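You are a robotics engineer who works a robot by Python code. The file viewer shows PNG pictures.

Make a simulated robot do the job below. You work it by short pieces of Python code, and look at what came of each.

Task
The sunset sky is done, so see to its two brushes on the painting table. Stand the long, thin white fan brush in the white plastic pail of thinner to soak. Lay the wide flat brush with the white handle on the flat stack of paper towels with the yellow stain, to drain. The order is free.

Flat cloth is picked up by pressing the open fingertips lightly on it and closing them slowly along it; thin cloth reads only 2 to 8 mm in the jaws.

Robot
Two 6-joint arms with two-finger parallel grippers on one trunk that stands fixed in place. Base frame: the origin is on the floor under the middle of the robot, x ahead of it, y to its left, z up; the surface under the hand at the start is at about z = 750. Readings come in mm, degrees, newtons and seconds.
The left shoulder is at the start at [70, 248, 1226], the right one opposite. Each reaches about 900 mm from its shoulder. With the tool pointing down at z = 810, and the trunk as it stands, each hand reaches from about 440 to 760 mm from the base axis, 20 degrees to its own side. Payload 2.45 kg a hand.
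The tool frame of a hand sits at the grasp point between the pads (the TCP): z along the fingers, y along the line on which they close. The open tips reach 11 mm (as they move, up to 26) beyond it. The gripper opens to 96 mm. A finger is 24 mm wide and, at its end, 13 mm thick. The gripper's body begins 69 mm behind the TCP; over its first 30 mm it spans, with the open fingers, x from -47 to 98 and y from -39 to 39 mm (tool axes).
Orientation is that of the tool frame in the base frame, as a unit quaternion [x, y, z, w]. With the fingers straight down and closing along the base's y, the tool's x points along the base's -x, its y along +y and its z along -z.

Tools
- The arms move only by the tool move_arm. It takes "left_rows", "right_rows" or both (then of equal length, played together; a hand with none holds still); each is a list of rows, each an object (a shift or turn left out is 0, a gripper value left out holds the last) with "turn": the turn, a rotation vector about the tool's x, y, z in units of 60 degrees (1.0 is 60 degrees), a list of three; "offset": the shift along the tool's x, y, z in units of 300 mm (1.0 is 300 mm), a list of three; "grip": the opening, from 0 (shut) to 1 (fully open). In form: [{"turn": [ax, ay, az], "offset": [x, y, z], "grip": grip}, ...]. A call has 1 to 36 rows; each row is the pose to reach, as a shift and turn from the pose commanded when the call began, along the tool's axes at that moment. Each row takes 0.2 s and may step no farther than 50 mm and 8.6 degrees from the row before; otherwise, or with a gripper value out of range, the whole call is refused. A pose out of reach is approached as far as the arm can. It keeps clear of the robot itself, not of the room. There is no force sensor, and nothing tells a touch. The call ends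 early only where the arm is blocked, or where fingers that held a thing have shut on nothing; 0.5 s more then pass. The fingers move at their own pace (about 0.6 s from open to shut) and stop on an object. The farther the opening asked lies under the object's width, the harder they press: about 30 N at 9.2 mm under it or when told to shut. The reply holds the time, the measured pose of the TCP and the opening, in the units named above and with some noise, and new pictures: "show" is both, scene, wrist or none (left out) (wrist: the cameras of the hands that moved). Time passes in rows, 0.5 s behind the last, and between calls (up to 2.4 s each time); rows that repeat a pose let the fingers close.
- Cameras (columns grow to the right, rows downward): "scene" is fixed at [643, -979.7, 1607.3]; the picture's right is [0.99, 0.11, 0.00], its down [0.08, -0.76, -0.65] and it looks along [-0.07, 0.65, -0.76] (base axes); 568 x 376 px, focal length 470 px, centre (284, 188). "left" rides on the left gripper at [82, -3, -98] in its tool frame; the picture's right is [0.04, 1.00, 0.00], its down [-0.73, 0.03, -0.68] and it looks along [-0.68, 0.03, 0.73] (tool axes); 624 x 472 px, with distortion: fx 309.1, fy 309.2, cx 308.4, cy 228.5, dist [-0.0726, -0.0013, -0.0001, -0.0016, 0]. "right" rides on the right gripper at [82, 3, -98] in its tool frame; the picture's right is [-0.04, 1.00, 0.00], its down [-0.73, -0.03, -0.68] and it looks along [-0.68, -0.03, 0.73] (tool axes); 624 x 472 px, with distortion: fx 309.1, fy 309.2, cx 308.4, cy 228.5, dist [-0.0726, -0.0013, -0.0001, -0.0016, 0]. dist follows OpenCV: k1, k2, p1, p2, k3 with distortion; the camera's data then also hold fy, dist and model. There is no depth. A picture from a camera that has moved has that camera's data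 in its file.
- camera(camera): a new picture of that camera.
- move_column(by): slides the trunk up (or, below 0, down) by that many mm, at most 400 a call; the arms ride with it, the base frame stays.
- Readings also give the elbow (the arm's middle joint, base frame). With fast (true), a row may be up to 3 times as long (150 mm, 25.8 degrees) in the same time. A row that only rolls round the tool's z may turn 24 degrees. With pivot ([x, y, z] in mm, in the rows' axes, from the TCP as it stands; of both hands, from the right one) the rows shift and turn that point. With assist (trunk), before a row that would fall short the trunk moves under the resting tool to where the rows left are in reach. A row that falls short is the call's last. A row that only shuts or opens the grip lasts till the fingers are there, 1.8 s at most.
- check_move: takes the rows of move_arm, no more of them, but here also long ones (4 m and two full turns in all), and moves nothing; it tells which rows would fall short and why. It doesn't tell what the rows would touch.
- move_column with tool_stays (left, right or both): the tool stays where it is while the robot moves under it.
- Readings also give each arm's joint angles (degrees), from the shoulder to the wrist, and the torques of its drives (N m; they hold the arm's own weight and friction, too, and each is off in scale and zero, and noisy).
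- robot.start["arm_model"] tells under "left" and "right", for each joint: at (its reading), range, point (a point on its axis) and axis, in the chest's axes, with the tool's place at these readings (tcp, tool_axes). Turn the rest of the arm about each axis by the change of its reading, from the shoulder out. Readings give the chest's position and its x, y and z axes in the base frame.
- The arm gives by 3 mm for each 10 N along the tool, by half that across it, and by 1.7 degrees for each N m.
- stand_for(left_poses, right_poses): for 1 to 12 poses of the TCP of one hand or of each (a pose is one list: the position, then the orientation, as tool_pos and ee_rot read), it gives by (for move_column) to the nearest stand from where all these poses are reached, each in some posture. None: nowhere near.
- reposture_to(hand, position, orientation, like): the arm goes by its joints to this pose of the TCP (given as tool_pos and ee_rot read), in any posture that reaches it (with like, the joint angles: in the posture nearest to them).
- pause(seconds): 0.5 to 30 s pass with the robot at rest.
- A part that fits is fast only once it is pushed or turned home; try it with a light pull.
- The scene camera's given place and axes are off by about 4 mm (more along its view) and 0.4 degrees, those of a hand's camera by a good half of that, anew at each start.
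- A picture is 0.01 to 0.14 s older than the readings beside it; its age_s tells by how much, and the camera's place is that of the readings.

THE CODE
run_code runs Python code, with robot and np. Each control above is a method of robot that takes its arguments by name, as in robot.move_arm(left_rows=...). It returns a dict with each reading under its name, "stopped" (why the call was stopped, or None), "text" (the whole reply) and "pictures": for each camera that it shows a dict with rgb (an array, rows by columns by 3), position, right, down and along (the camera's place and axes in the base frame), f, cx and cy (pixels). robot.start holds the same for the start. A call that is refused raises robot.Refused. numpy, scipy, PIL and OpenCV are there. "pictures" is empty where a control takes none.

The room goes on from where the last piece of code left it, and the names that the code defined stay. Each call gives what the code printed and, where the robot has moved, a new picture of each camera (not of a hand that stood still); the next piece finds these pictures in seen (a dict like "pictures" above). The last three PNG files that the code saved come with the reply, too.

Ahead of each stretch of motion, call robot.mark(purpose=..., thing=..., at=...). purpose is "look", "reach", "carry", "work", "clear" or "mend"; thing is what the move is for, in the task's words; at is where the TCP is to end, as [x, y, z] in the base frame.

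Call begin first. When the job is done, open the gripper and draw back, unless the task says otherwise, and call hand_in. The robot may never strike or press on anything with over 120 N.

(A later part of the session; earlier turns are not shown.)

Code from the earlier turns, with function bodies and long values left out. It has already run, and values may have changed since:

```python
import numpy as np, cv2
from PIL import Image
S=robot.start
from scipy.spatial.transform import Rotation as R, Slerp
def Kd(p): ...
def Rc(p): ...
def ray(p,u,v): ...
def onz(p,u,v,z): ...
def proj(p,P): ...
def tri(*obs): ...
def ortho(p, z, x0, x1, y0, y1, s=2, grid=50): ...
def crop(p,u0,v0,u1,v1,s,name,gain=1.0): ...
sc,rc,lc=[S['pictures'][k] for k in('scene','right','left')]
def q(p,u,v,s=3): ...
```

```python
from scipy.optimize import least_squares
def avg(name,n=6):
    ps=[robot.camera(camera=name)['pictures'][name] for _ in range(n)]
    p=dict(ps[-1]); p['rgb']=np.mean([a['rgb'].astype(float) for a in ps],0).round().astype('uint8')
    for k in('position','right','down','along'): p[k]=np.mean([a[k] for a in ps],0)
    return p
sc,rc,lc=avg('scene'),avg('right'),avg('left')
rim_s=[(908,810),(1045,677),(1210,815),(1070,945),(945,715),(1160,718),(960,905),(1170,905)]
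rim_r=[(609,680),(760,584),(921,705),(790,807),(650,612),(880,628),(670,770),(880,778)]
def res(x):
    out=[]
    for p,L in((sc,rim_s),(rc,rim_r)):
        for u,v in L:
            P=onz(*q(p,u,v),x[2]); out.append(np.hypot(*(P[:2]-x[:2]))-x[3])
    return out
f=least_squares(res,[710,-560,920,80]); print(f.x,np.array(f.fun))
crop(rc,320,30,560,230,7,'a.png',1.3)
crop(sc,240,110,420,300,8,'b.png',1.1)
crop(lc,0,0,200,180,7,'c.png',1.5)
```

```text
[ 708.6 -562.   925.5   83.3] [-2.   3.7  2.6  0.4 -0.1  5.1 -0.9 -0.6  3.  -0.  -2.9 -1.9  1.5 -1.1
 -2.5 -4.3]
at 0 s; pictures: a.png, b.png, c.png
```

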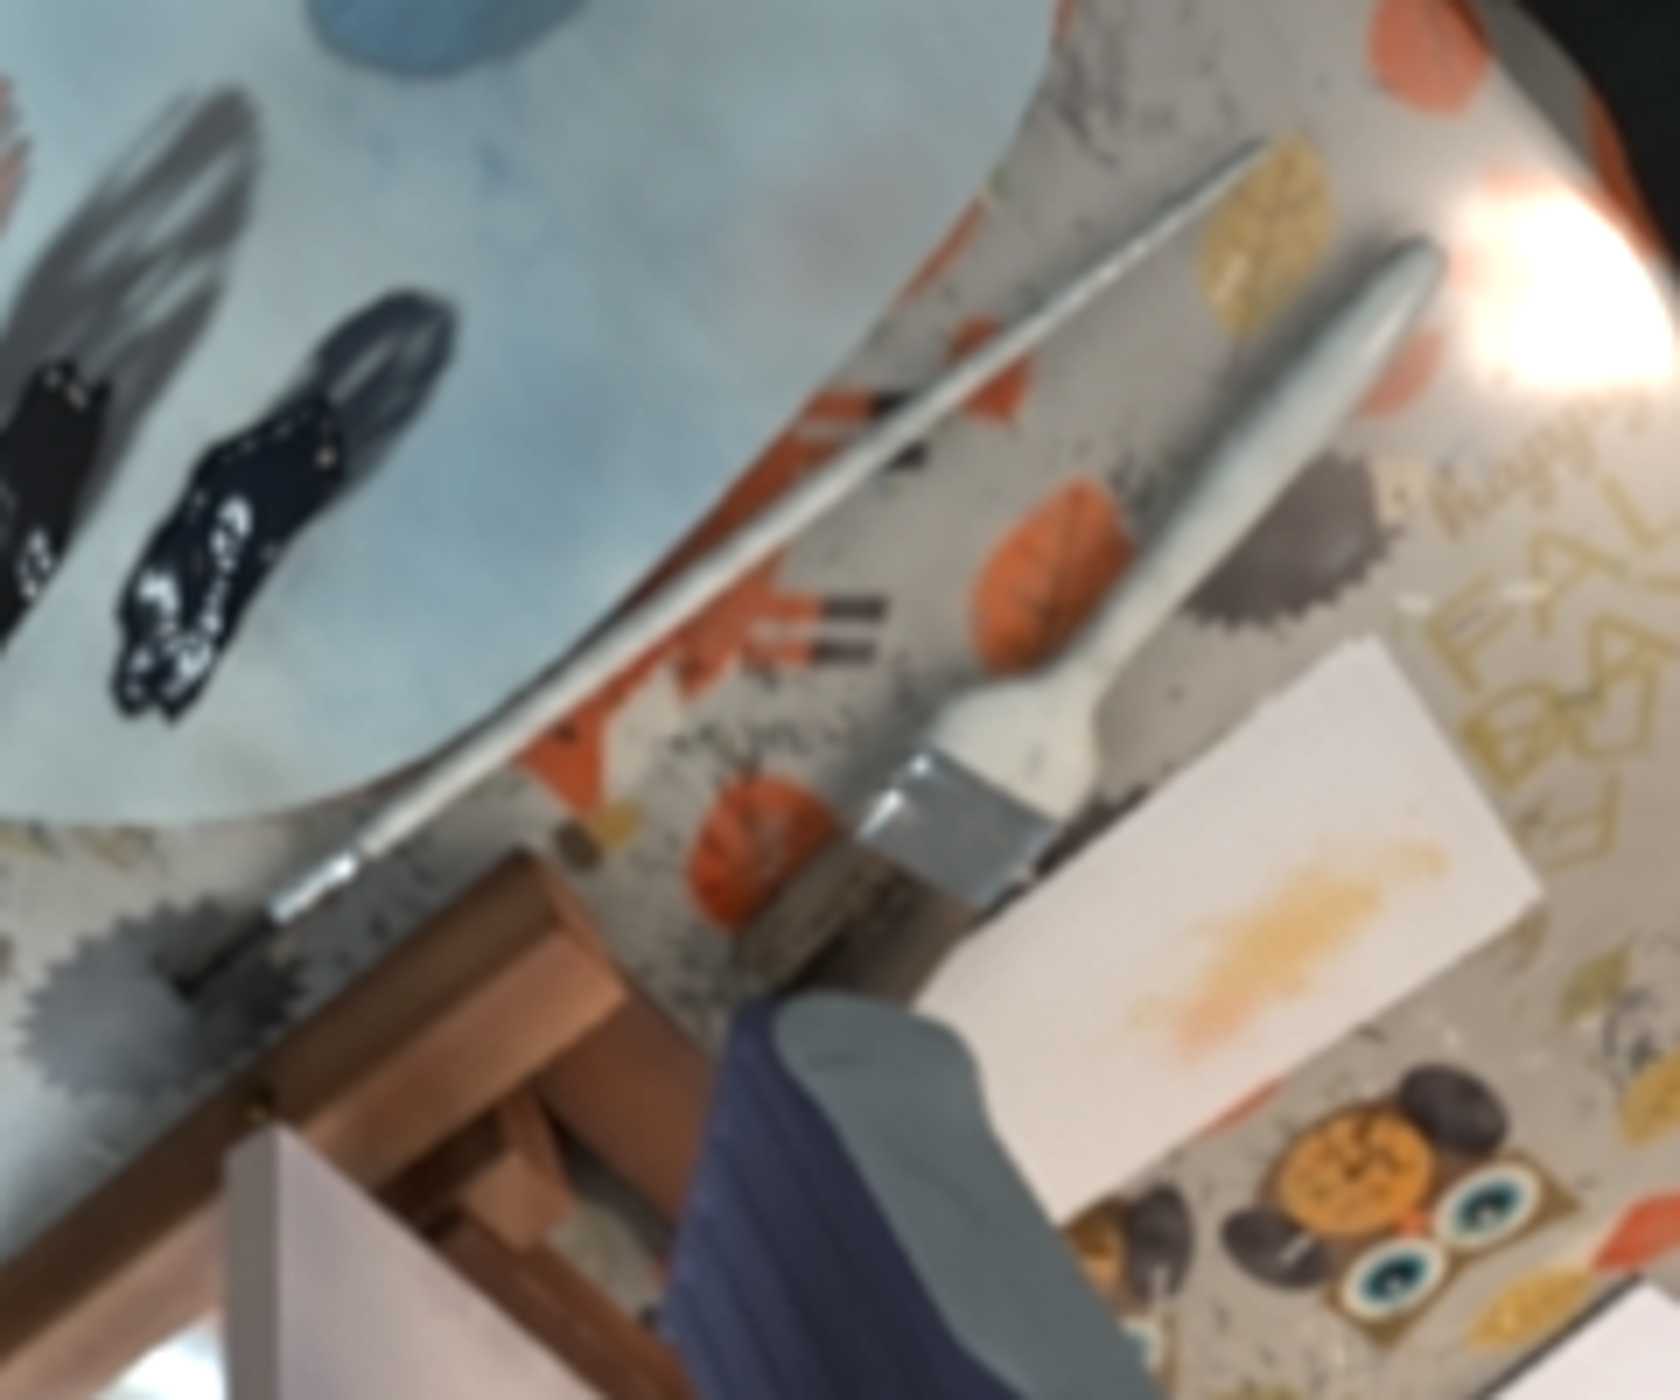

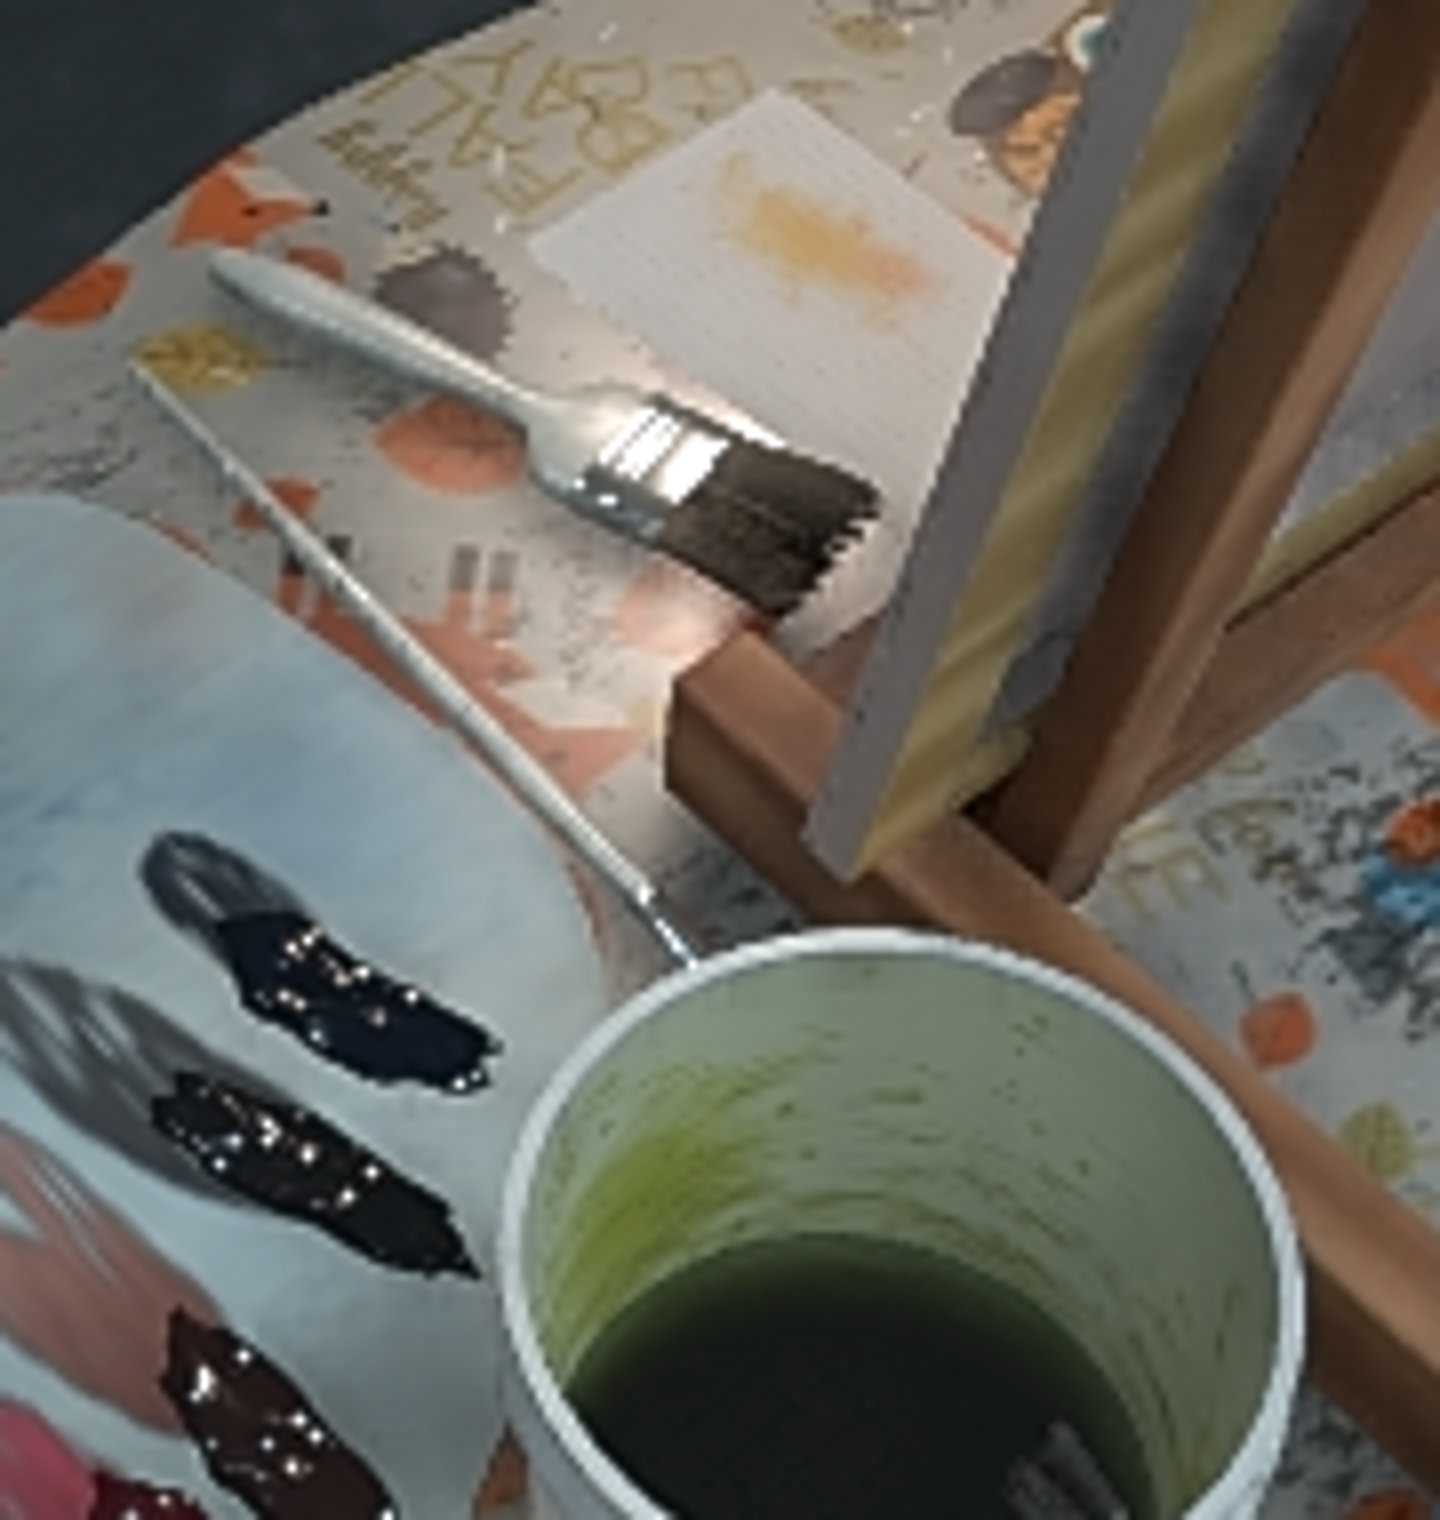

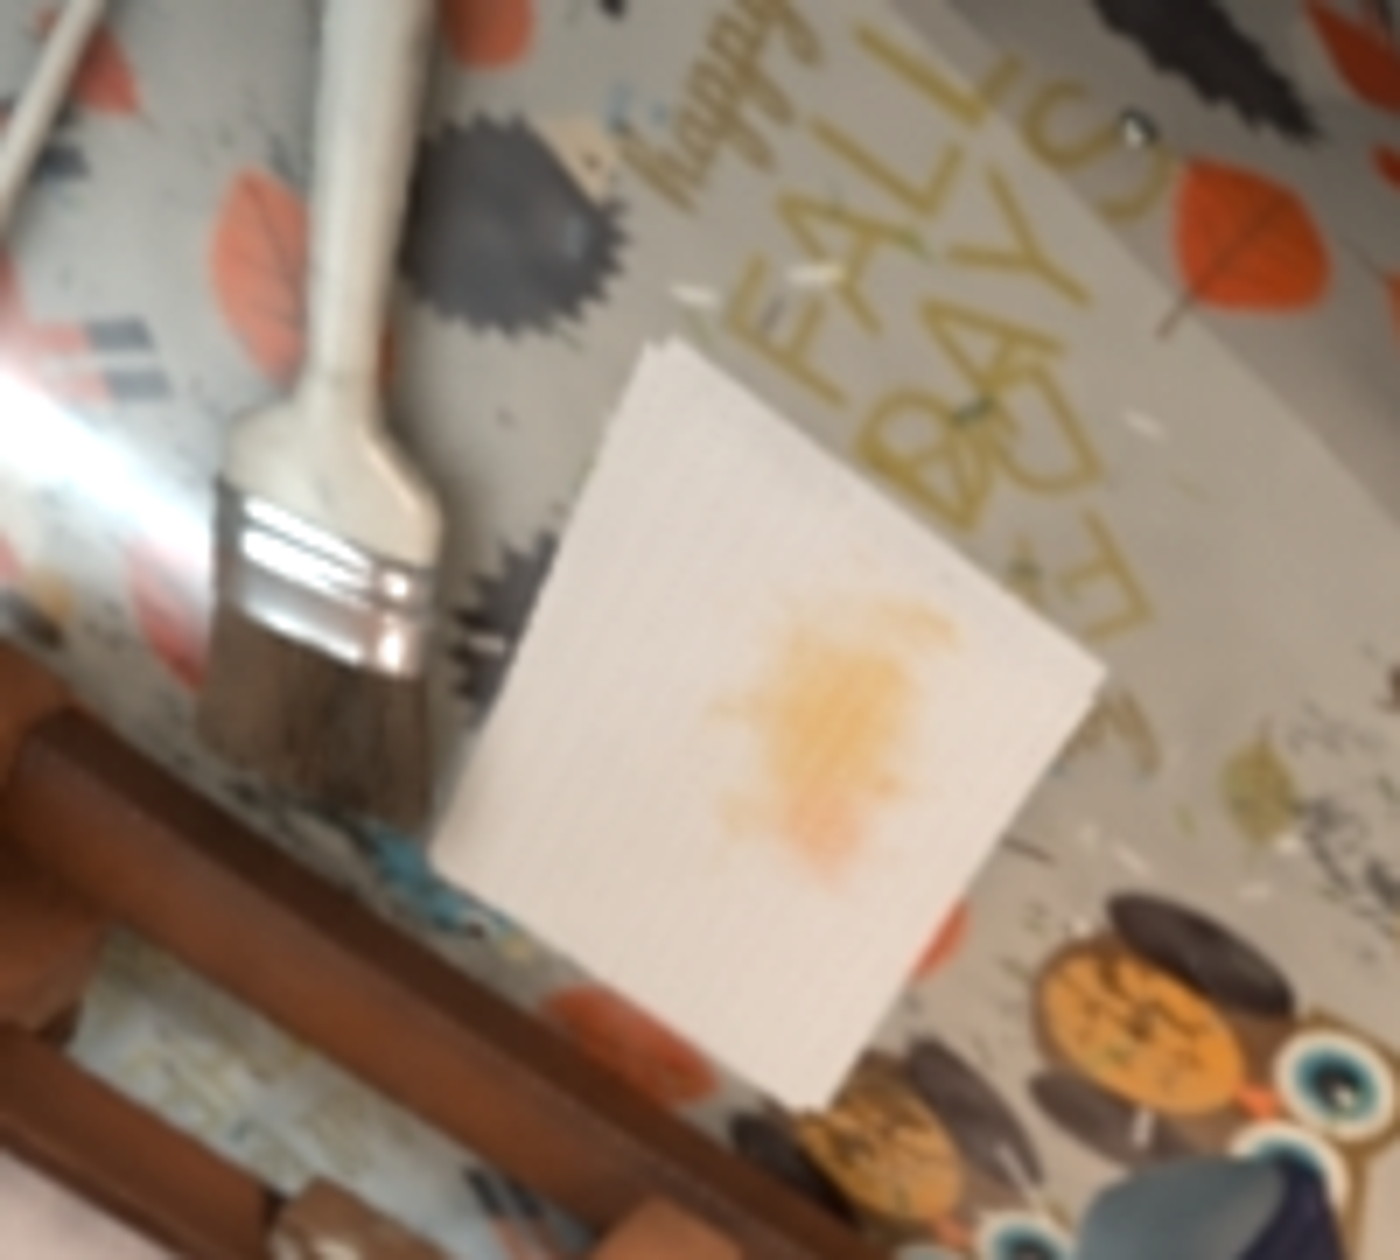

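```python
crop(rc,60,170,280,370,7,'a.png',1.5)
crop(sc,260,220,568,376,6,'b.png',1.3)
# canvas side edge: plane through right cam & edge line, cut with the scene ray to the top corner
o,r1=ray(*q(rc,1080,570));_,r2=ray(*q(rc,1080,1060));n=np.cross(r1,r2)
o2,r=ray(*q(sc,1247,44));print('canvas top front',o2+r*((o-o2)@n)/(r@n))
o,r1=ray(*q(rc,1057,590));_,r2=ray(*q(rc,1050,1060));n=np.cross(r1,r2)
o2,r=ray(*q(sc,1277,70));print('canvas top back',o2+r*((o-o2)@n)/(r@n))
R0=R.from_quat([0,1,0,0])
def down(yaw): return R.from_euler('z',yaw,degrees=True)*R0
cmd={'p':np.array(S['right_tool_pos'],float),'R':R.from_quat(S['right_ee_rot']),'g':1.0}
def rows_of(poses):
    out=[]
    for p,Rr,g in poses:
        out.append({'offset':(cmd['R'].inv().apply(np.array(p,float)-cmd['p'])/300).tolist(),'turn':((cmd['R'].inv()*Rr).as_rotvec(degrees=True)/60).tolist(),'grip':float(g)})
    return out
test=[([584,-165,880],down(-26),.6),([584,-165,778],down(-26),.6),([620,-120,830],down(-35),.6),([657,-70,783],down(-43),.6),([657,-70,850],down(-43),.6),([548,-240,850],down(-47.6),.6),([548,-240,777],down(-47.6),.6)]
print(robot.check_move(right_rows=rows_of(test))['text'])
```

```text
canvas top front [ 741.2 -440.5 1314.1]
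canvas top back [ 753.4 -450.1 1309. ]
every row is in reach
at 0 s; pictures: scene, a.png, b.png
```

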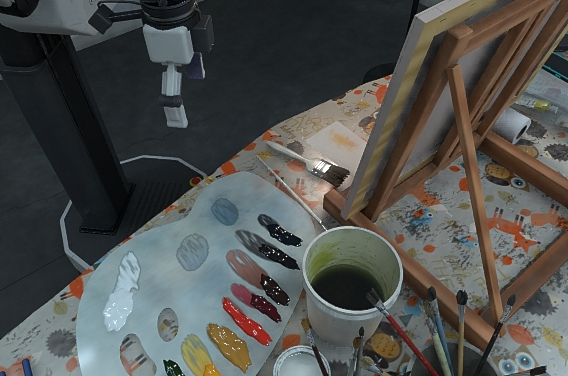

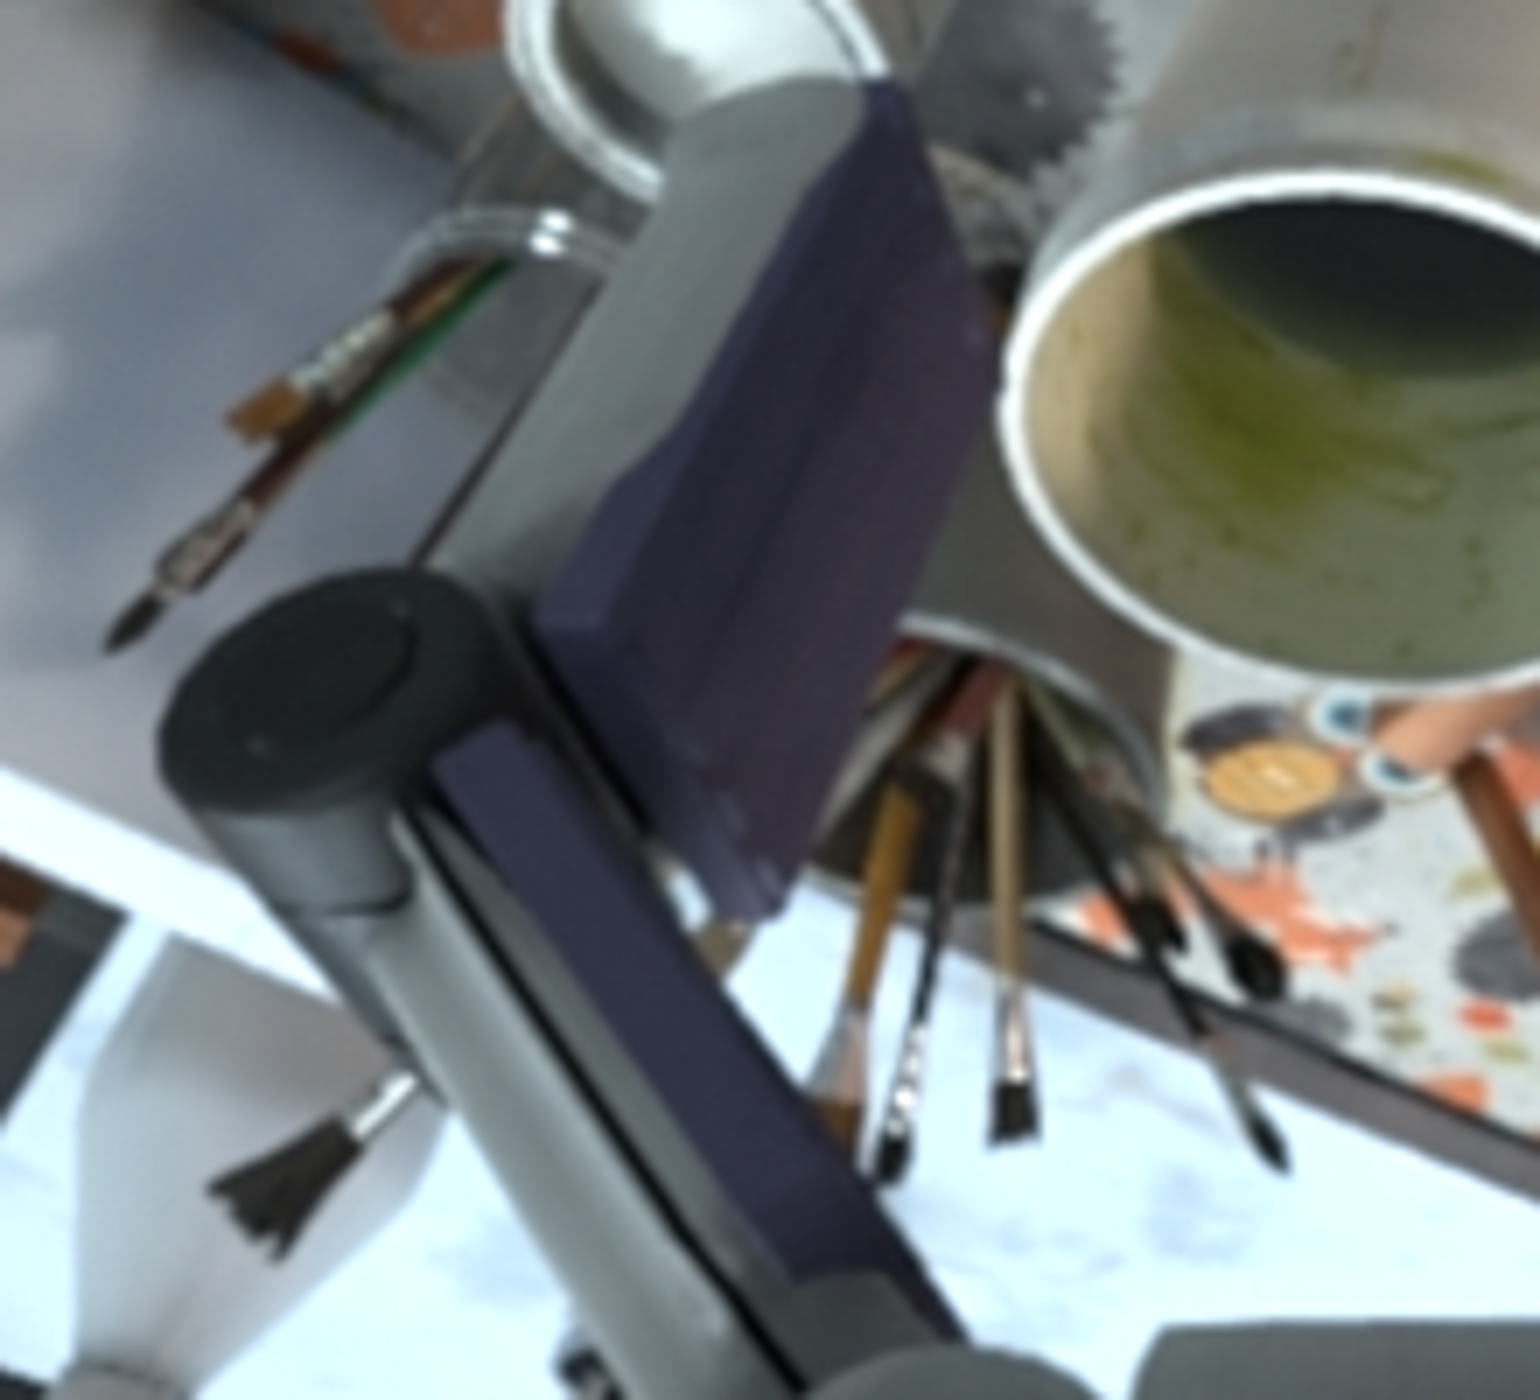

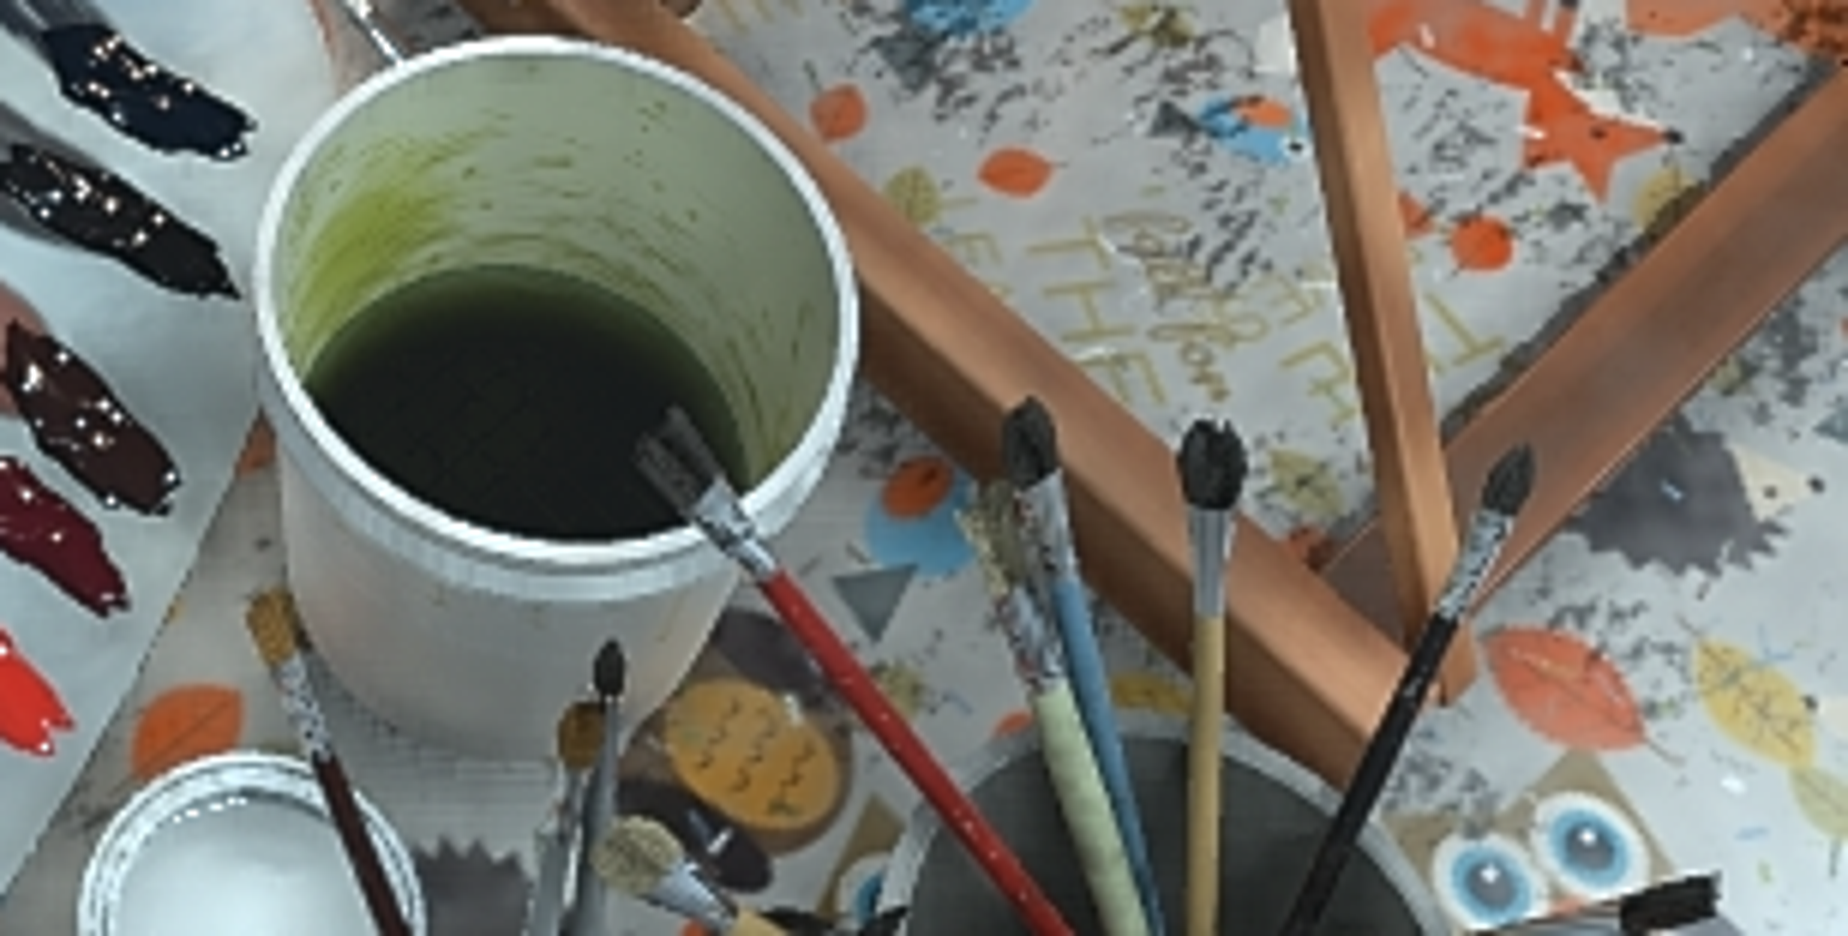

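```python
print('red brush tip',tri((sc,370,292),(rc,191,283)))
from scipy.interpolate import PchipInterpolator
def plan(way,v=36.,w=6.5,nmin=3,ramp=.3):
    """flowing path through waypoints (pos,R,grip) from the commanded pose; eased ends"""
    W=[(cmd['p'],cmd['R'],cmd['g'])]+[(np.array(p,float),r,g) for p,r,g in way]
    d=[max(np.linalg.norm(b[0]-a[0])/v,(a[1].inv()*b[1]).magnitude()*180/np.pi/w,1e-3) for a,b in zip(W,W[1:])]
    T=np.r_[0,np.cumsum(d)]
    fp=PchipInterpolator(T,[a[0] for a in W]); fr=Slerp(T,R.concatenate([a[1] for a in W])); G=[a[2] for a in W]
    n=max(nmin,int(np.ceil(T[-1]+2)))
    k=np.arange(n)+.5; sp=np.minimum(1,np.minimum(k,n-k)/2.); s=np.clip(np.cumsum(sp)/sp.sum()*T[-1],0,T[-1])
    return [(fp(t),fr(t),float(np.interp(t,T,G))) for t in s]
def run(poses,show='both',**kw):
    r=robot.move_arm(right_rows=rows_of(poses),show=show,**kw)
    if r['stopped'] is None: cmd.update(p=np.array(poses[-1][0],float),R=poses[-1][1],g=poses[-1][2])
    else: print('STOPPED',r['text'])
    print(len(poses),'rows; pos',r['right_tool_pos'],'err',np.array(r['right_tool_pos'])-poses[-1][0],'rot err',(R.from_quat(r['right_ee_rot'])*poses[-1][1].inv()).as_rotvec(degrees=True),'grip',r['right_grip_width'])
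    print('q',r['right_joint angles'],'tau',r['right_joint torques'],'chest',r['chest position'],'elbow',r['right_elbow'])
    return r
robot.mark(purpose='reach',thing='wide flat brush with the white handle',at=[584,-165,780])
r=run(plan([([578,-162,870],down(-26),.55)]))
p1=avg('right',4)
crop(p1,0,0,624,472,3,'a.png',1.2)
Image.fromarray(ortho(p1,765,480,820,-360,0,4)).save('b.png')
```

```text
red brush tip (array([ 726. , -651.5, 1007.4]), [3.1, 3.1])
15 rows; pos [577.1, -160.8, 870.4] err [-0.9  1.2  0.4] rot err [-0.3  0.1  0.1] grip 53.6
q [114.6, -12.5, 0.0, 90.2, 11.9, -24.2, 26.3] tau [21.23, 2.5, 0.86, -3.8, 0.03, -0.02, 0.06] chest [5.9, 0.9, 1226.1] elbow [414.8, -166.6, 1352.5]
at 4 s; pictures: scene, right, a.png, b.png
```

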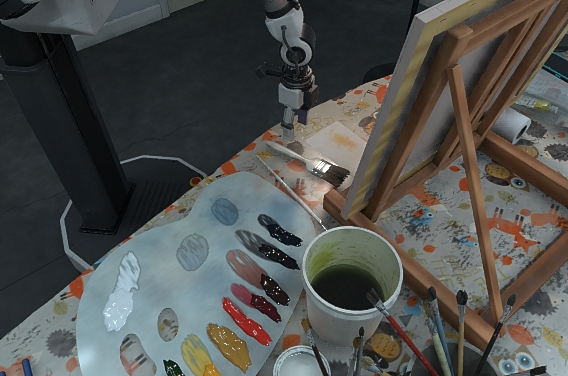

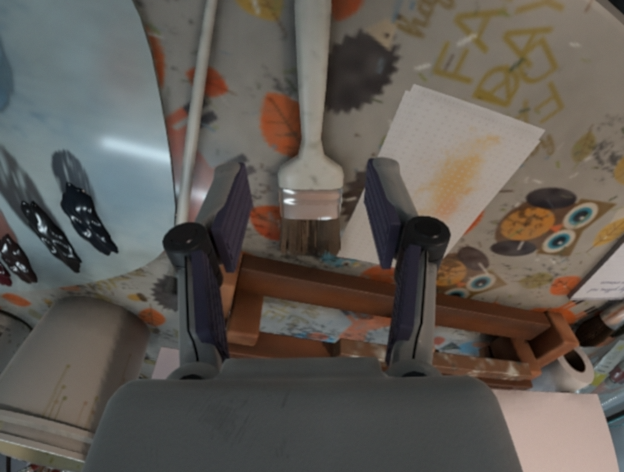

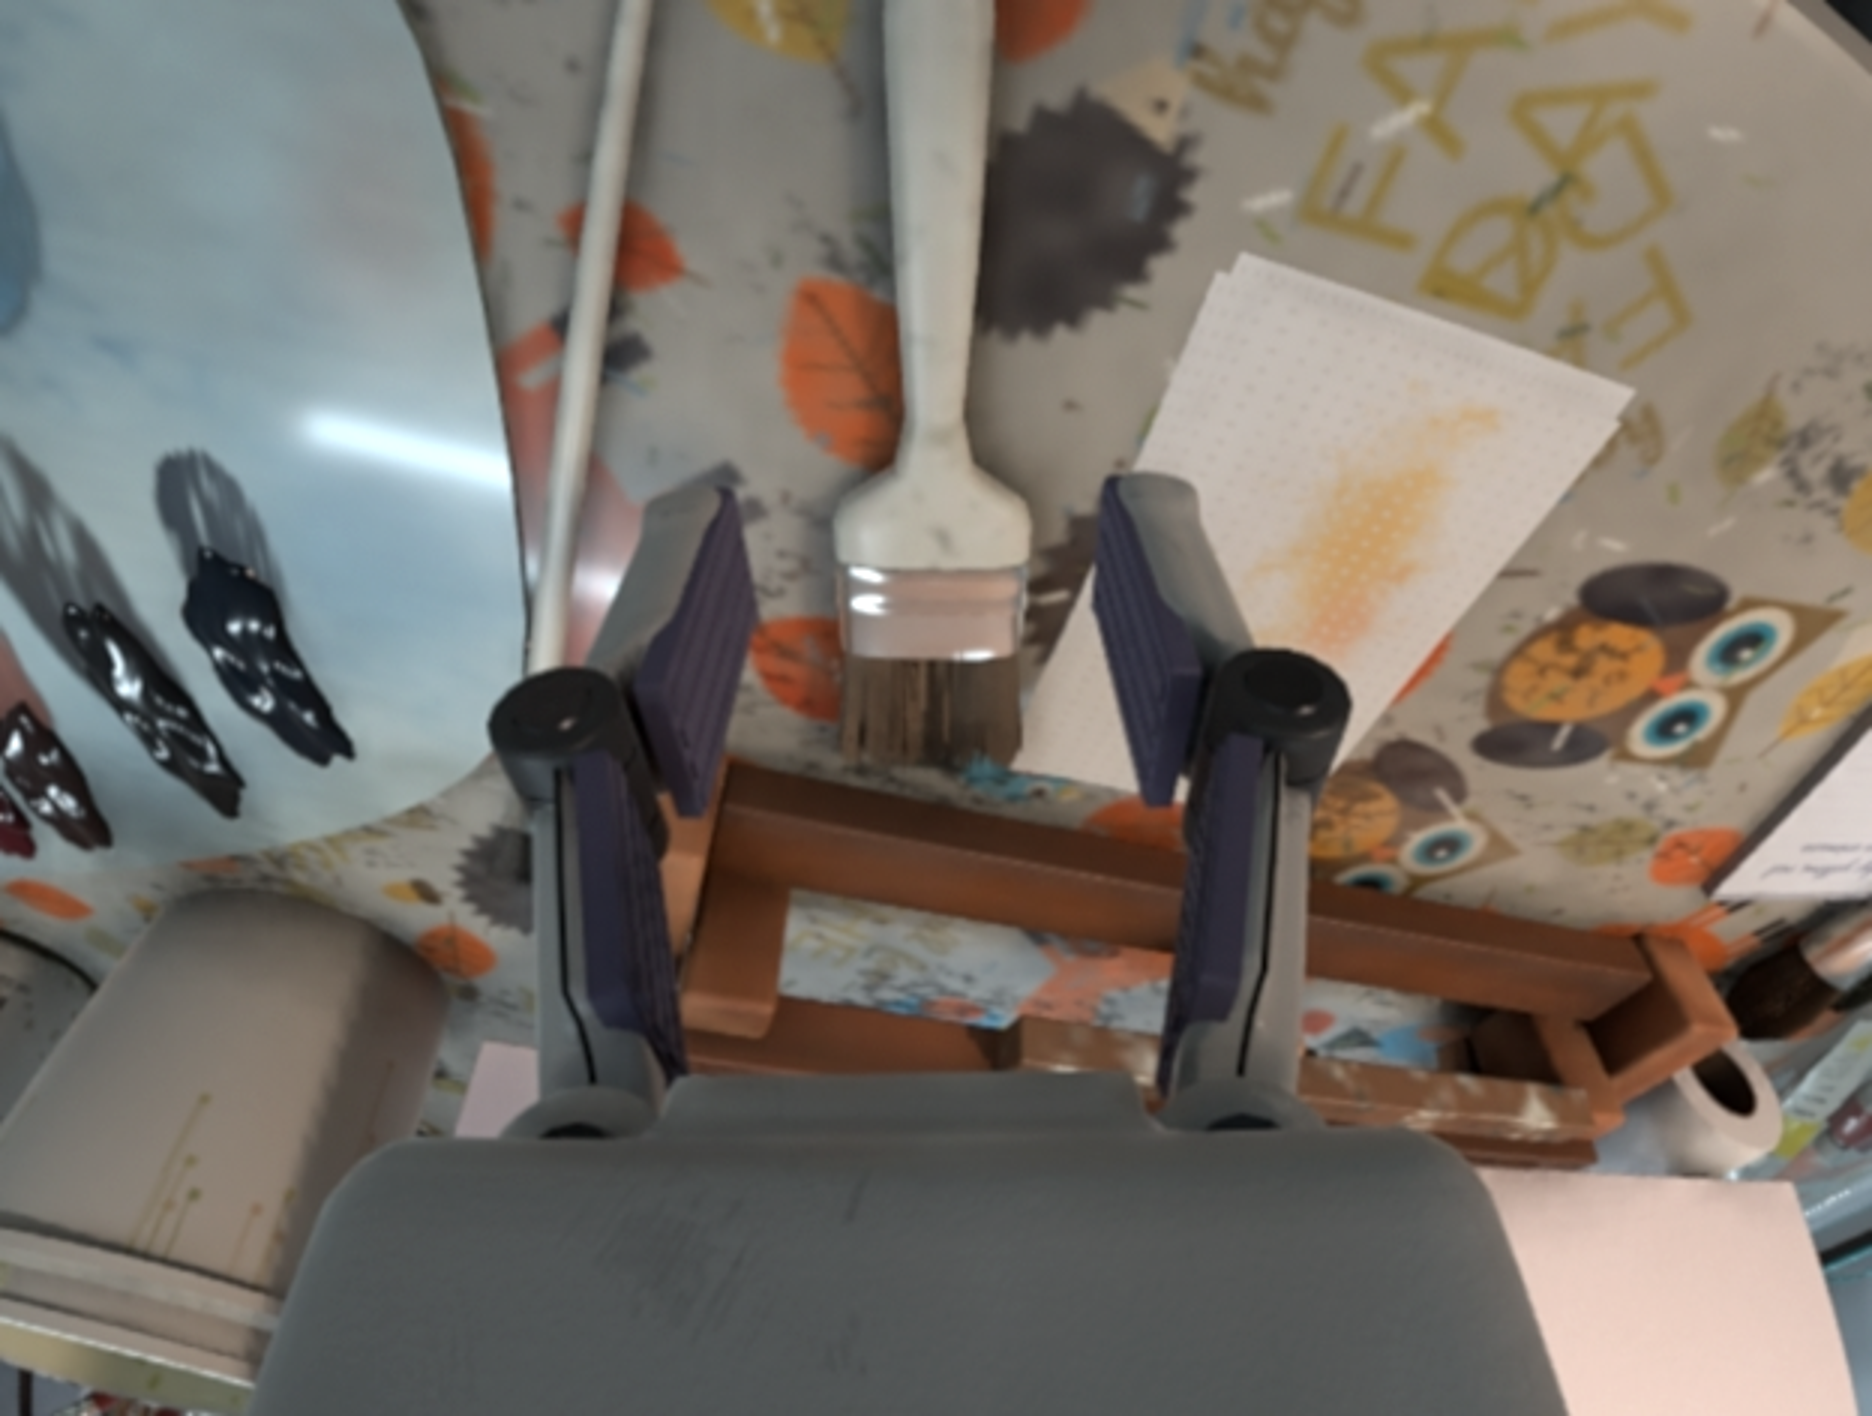

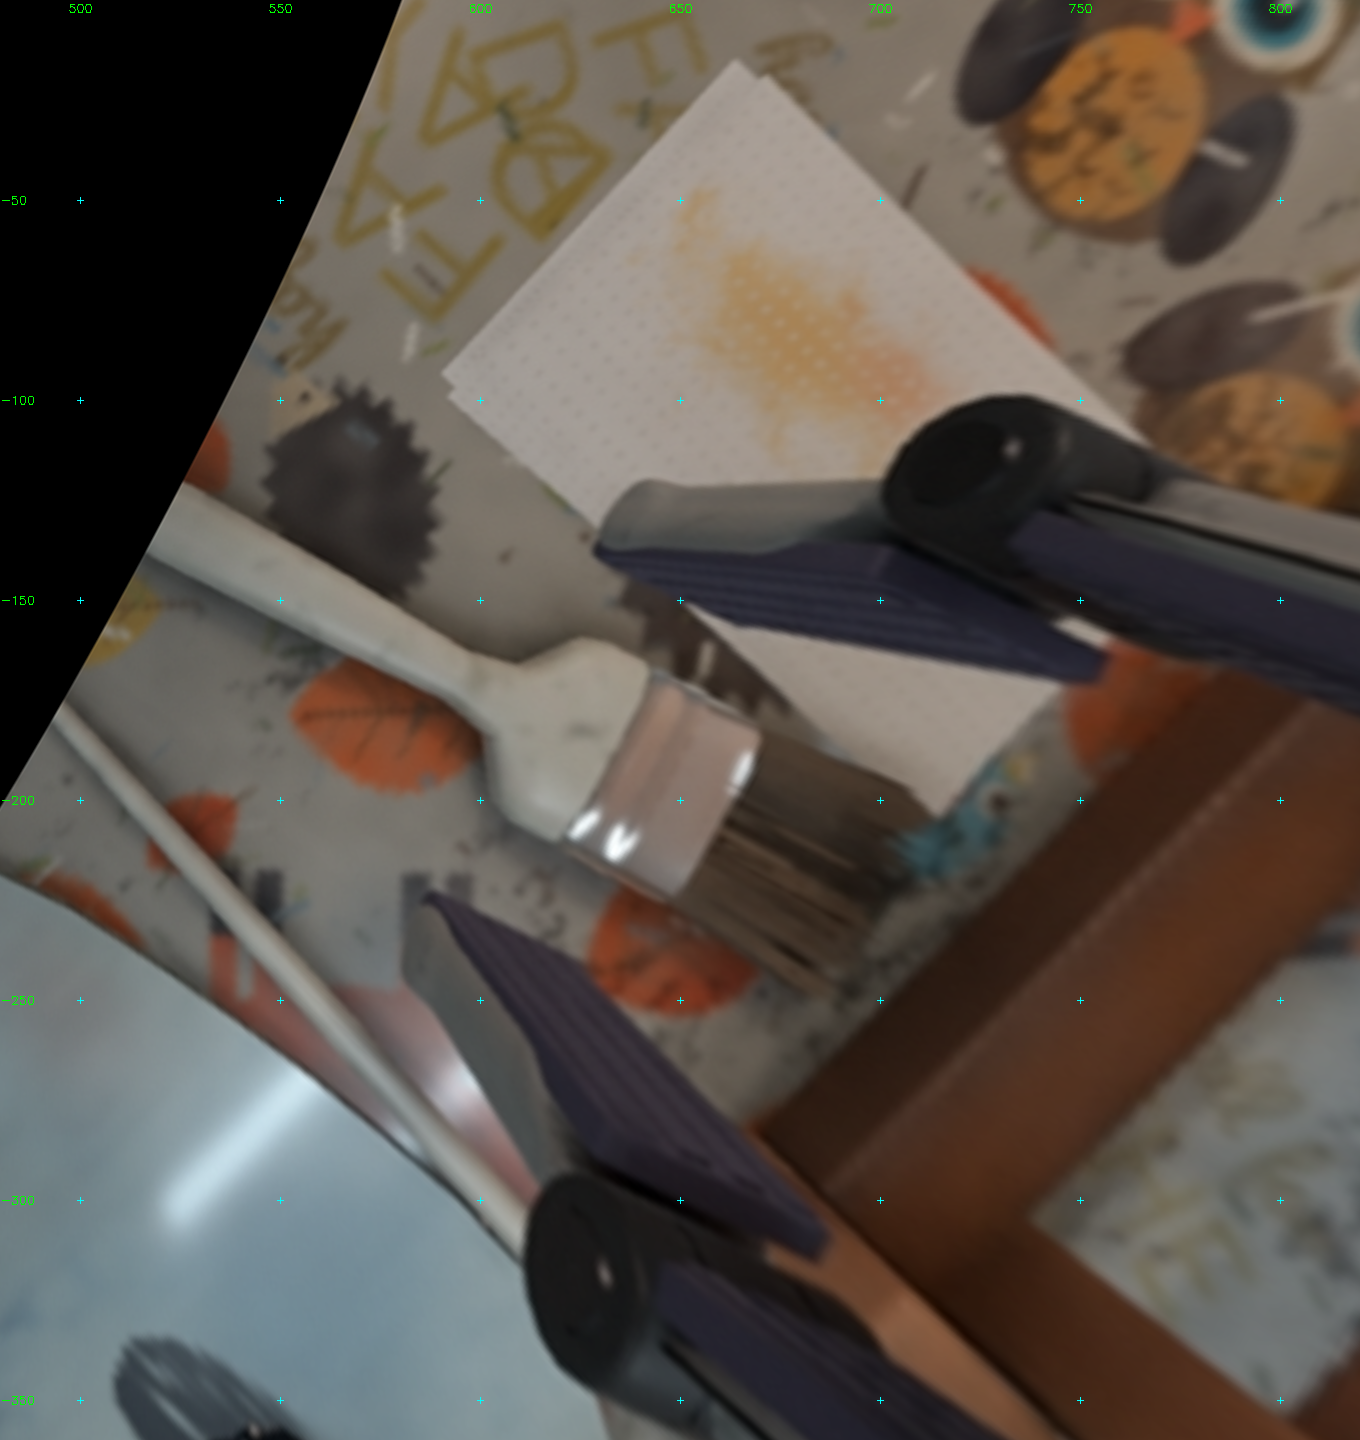

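```python
def gray(im):
    g=cv2.cvtColor(im,cv2.COLOR_RGB2GRAY).astype('f')*.5+im[...,2].astype('f')*.5
    return cv2.GaussianBlur(g,(0,0),3)-cv2.GaussianBlur(g,(0,0),20)
def match(ref,p,c,h=16,m=14,z=752,s=3):
    A=gray(ortho(ref,z,c[0]-h-m,c[0]+h+m,c[1]-h-m,c[1]+h+m,s,0))[m*s:-m*s,m*s:-m*s]
    B=gray(ortho(p,z,c[0]-h-m,c[0]+h+m,c[1]-h-m,c[1]+h+m,s,0))
    M=cv2.matchTemplate(B,A,cv2.TM_CCOEFF_NORMED);_,mx,_,l=cv2.minMaxLoc(M)
    P=[c[0]+l[0]/s-m,c[1]-(l[1]/s-m),z]
    return mx,proj(p,P)[0]
def corr(p,x):
    p2=dict(p);M=Rc(p);M2=M@R.from_rotvec(x[3:6],degrees=True).as_matrix()
    p2['position']=np.array(p['position'])+M@x[:3];p2['right'],p2['down'],p2['along']=M2.T
    return p2
feats=[(575,-112),(595,-62),(620,-38),(585,-40),(615,-12),(655,-8),(585,-197),(597,-240),(778,-28),(752,-10),(805,-40),(660,-255),(790,22),(560,-85),(705,20),(745,65),(730,120),(685,-465),(725,-480)]
views=[(rc,'r'),(p1,'r'),(lc,'l'),(sc,'s')]
def collect(views,feats,thr=.78):
    obs=[]
    for i,c in enumerate(feats):
        o=[(0,proj(rc,[*c,752])[0])]
        for j,(p,_) in enumerate(views[1:],1):
            mx,uv=match(rc,p,c)
            if mx>thr and uv[0]>0: o.append((j,uv))
        if len(o)>1: obs.append((c,o))
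    return obs
def bundle(views,obs):
    sl={'r':slice(1,7),'l':slice(7,13),'s':slice(13,19)};nv=len(views);b=19+6*nv
    def res(x):
        ps=[corr(p,x[sl[k]]+x[19+6*j:25+6*j]) for j,(p,k) in enumerate(views)];out=[]
        for i,(c,o) in enumerate(obs):
            for j,uv in o: out+=list((proj(ps[j],[*x[b+2*i:b+2+2*i],x[0]])[0]-uv)/.4)
        out+=list(x[1:7]/[2,2,2,.22,.22,.22])+list(x[7:13]/[2,2,2,.22,.22,.22])+list(x[13:19]/[4,4,6,.4,.4,.4])
        out+=list(x[19:b]/np.tile([.4,.4,.4,.06,.06,.06],nv))
        return out
    f=least_squares(res,np.r_[752,np.zeros(b-1),np.ravel([c for c,_ in obs])],loss='soft_l1')
    cov=np.linalg.inv(f.jac.T@f.jac)
    with np.printoptions(precision=2): print('table z',f.x[0],'+-',cov[0,0]**.5,'\nr',f.x[1:7],'\nl',f.x[7:13],'\ns',f.x[13:19],'rms',np.std(f.fun))
    return f.x[0],f.x[1:7],f.x[7:13],f.x[13:19]
obs=collect(views,feats);print([(c,[j for j,_ in o]) for c,o in obs])
ZT,xr,xl,xs=bundle(views,obs)
P1,RC,LC,SC=corr(p1,xr),corr(rc,xr),corr(lc,xl),corr(sc,xs)
Tp,TR=np.array(r['right_tool_pos']),R.from_quat(r['right_ee_rot'])
for pp in(p1,P1):
  for (u,v),sg in(((724,487),-1),((759,610),-1),((1108,477),1),((1092,600),1)):
    o,d=ray(*q(pp,u,v));o=TR.inv().apply(o-Tp);d=TR.inv().apply(d)
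    print('tip corner',o+d*(sg*26.8-o[1])/d[1], o+d*((11 if v<550 else -11)-o[0])/d[0])
def line3(p,a,b,p2,a2,b2):
    o,r1=ray(p2,*a2);_,r2=ray(p2,*b2);n=np.cross(r1,r2);out=[]
    for uv in(a,b):
        o1,d=ray(p,*uv);out.append(o1+d*((o-o1)@n)/(d@n))
    return np.array(out)
print('wide handle',line3(P1,q(0,940,60)[1:],q(0,934,420)[1:],SC,(240+290/8-.5,110+295/8-.5),(240+515/8-.5,110+400/8-.5)))
print('wide handle',line3(P1,q(0,940,60)[1:],q(0,934,420)[1:],LC,(378/7-.5,0),(345/7-.5,360/7-.5)))
print('fan',line3(P1,q(0,632,20)[1:],q(0,548,640)[1:],SC,(240+134/8-.5,110+365/8-.5),(240+640/8-.5,110+895/8-.5)))
print('fan',line3(P1,q(0,632,20)[1:],q(0,548,640)[1:],RC,(320+1265/7-.5,30+148/7-.5),(320+370/7-.5,30+848/7-.5)))
```

```text
[((575, -112), [0, 1, 2, 3]), ((595, -62), [0, 1, 2, 3]), ((620, -38), [0, 1, 2, 3]), ((585, -40), [0, 2, 3]), ((615, -12), [0, 1, 2, 3]), ((655, -8), [0, 1, 2, 3]), ((585, -197), [0, 1, 3]), ((597, -240), [0, 2, 3]), ((778, -28), [0, 1, 2]), ((752, -10), [0, 1, 2, 3]), ((805, -40), [0, 1, 2]), ((790, 22), [0, 1, 2]), ((560, -85), [0, 2, 3]), ((705, 20), [0, 1, 2, 3]), ((745, 65), [0, 2, 3]), ((730, 120), [0, 2, 3]), ((685, -465), [0, 1]), ((725, -480), [0, 1])]
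table z 748.8869096659549 +- 2.2346447293236458 
r [ 0.56  0.33  2.24  0.16  0.09 -0.25] 
l [ 1.75  0.79 -0.85  0.01  0.06 -0.14] 
s [ 0.09  0.82  1.09 -0.35 -0.07  0.08] rms 0.26478839620269184
tip corner [ 18.9 -26.8  12. ] [ 11.  -30.5  25.5]
tip corner [ -6.4 -26.8  17.4] [-11.  -28.3  23.4]
tip corner [12.5 26.8 22.1] [11.  27.3 24.7]
tip corner [-12.2  26.8  24.9] [-11.   26.5  23.3]
tip corner [ 16.1 -26.8  15.6] [ 11.  -29.2  24.4]
tip corner [-10.  -26.8  21.7] [-11.  -27.1  22.9]
tip corner [12.8 26.8 20.9] [11.  27.4 24.1]
tip corner [-10.9  26.8  23.2] [-11.   26.8  23.3]
wide handle [[ 531.8 -134.1  756.3]
 [ 598.1 -170.1  758.8]]
wide handle [[ 531.7 -134.1  757.3]
 [ 599.4 -170.8  755.9]]
fan [[ 497.5 -183.6  753.1]
 [ 609.  -307.1  754.2]]
fan [[ 497.5 -183.6  753.2]
 [ 608.1 -305.4  756.1]]
at 4 s; pictures: none, as the robot has not moved
```

```python
robot.mark(purpose='reach',thing='wide flat brush with the white handle',at=[586,-164,778])
r=run(plan([([586.5,-164.3,815],down(-28.6),.46),([586.5,-164.3,778.3],down(-28.6),.42)],v=25))
p2=avg('right',4);r2=r
crop(p2,0,0,624,472,3,'a.png',1.2)
```

```text
6 rows; pos [585.3, -162.9, 777.4] err [-1.2  1.4 -0.9] rot err [-0.5  0.   0.1] grip 39.3
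q [100.9, -10.7, 0.0, 79.2, 4.5, -21.3, 34.8] tau [22.19, 0.55, 0.79, -3.34, 0.05, 0.14, 0.04] chest [5.9, 0.9, 1226.1] elbow [439.4, -178.6, 1265.3]
at 6 s; pictures: scene, right, a.png
```

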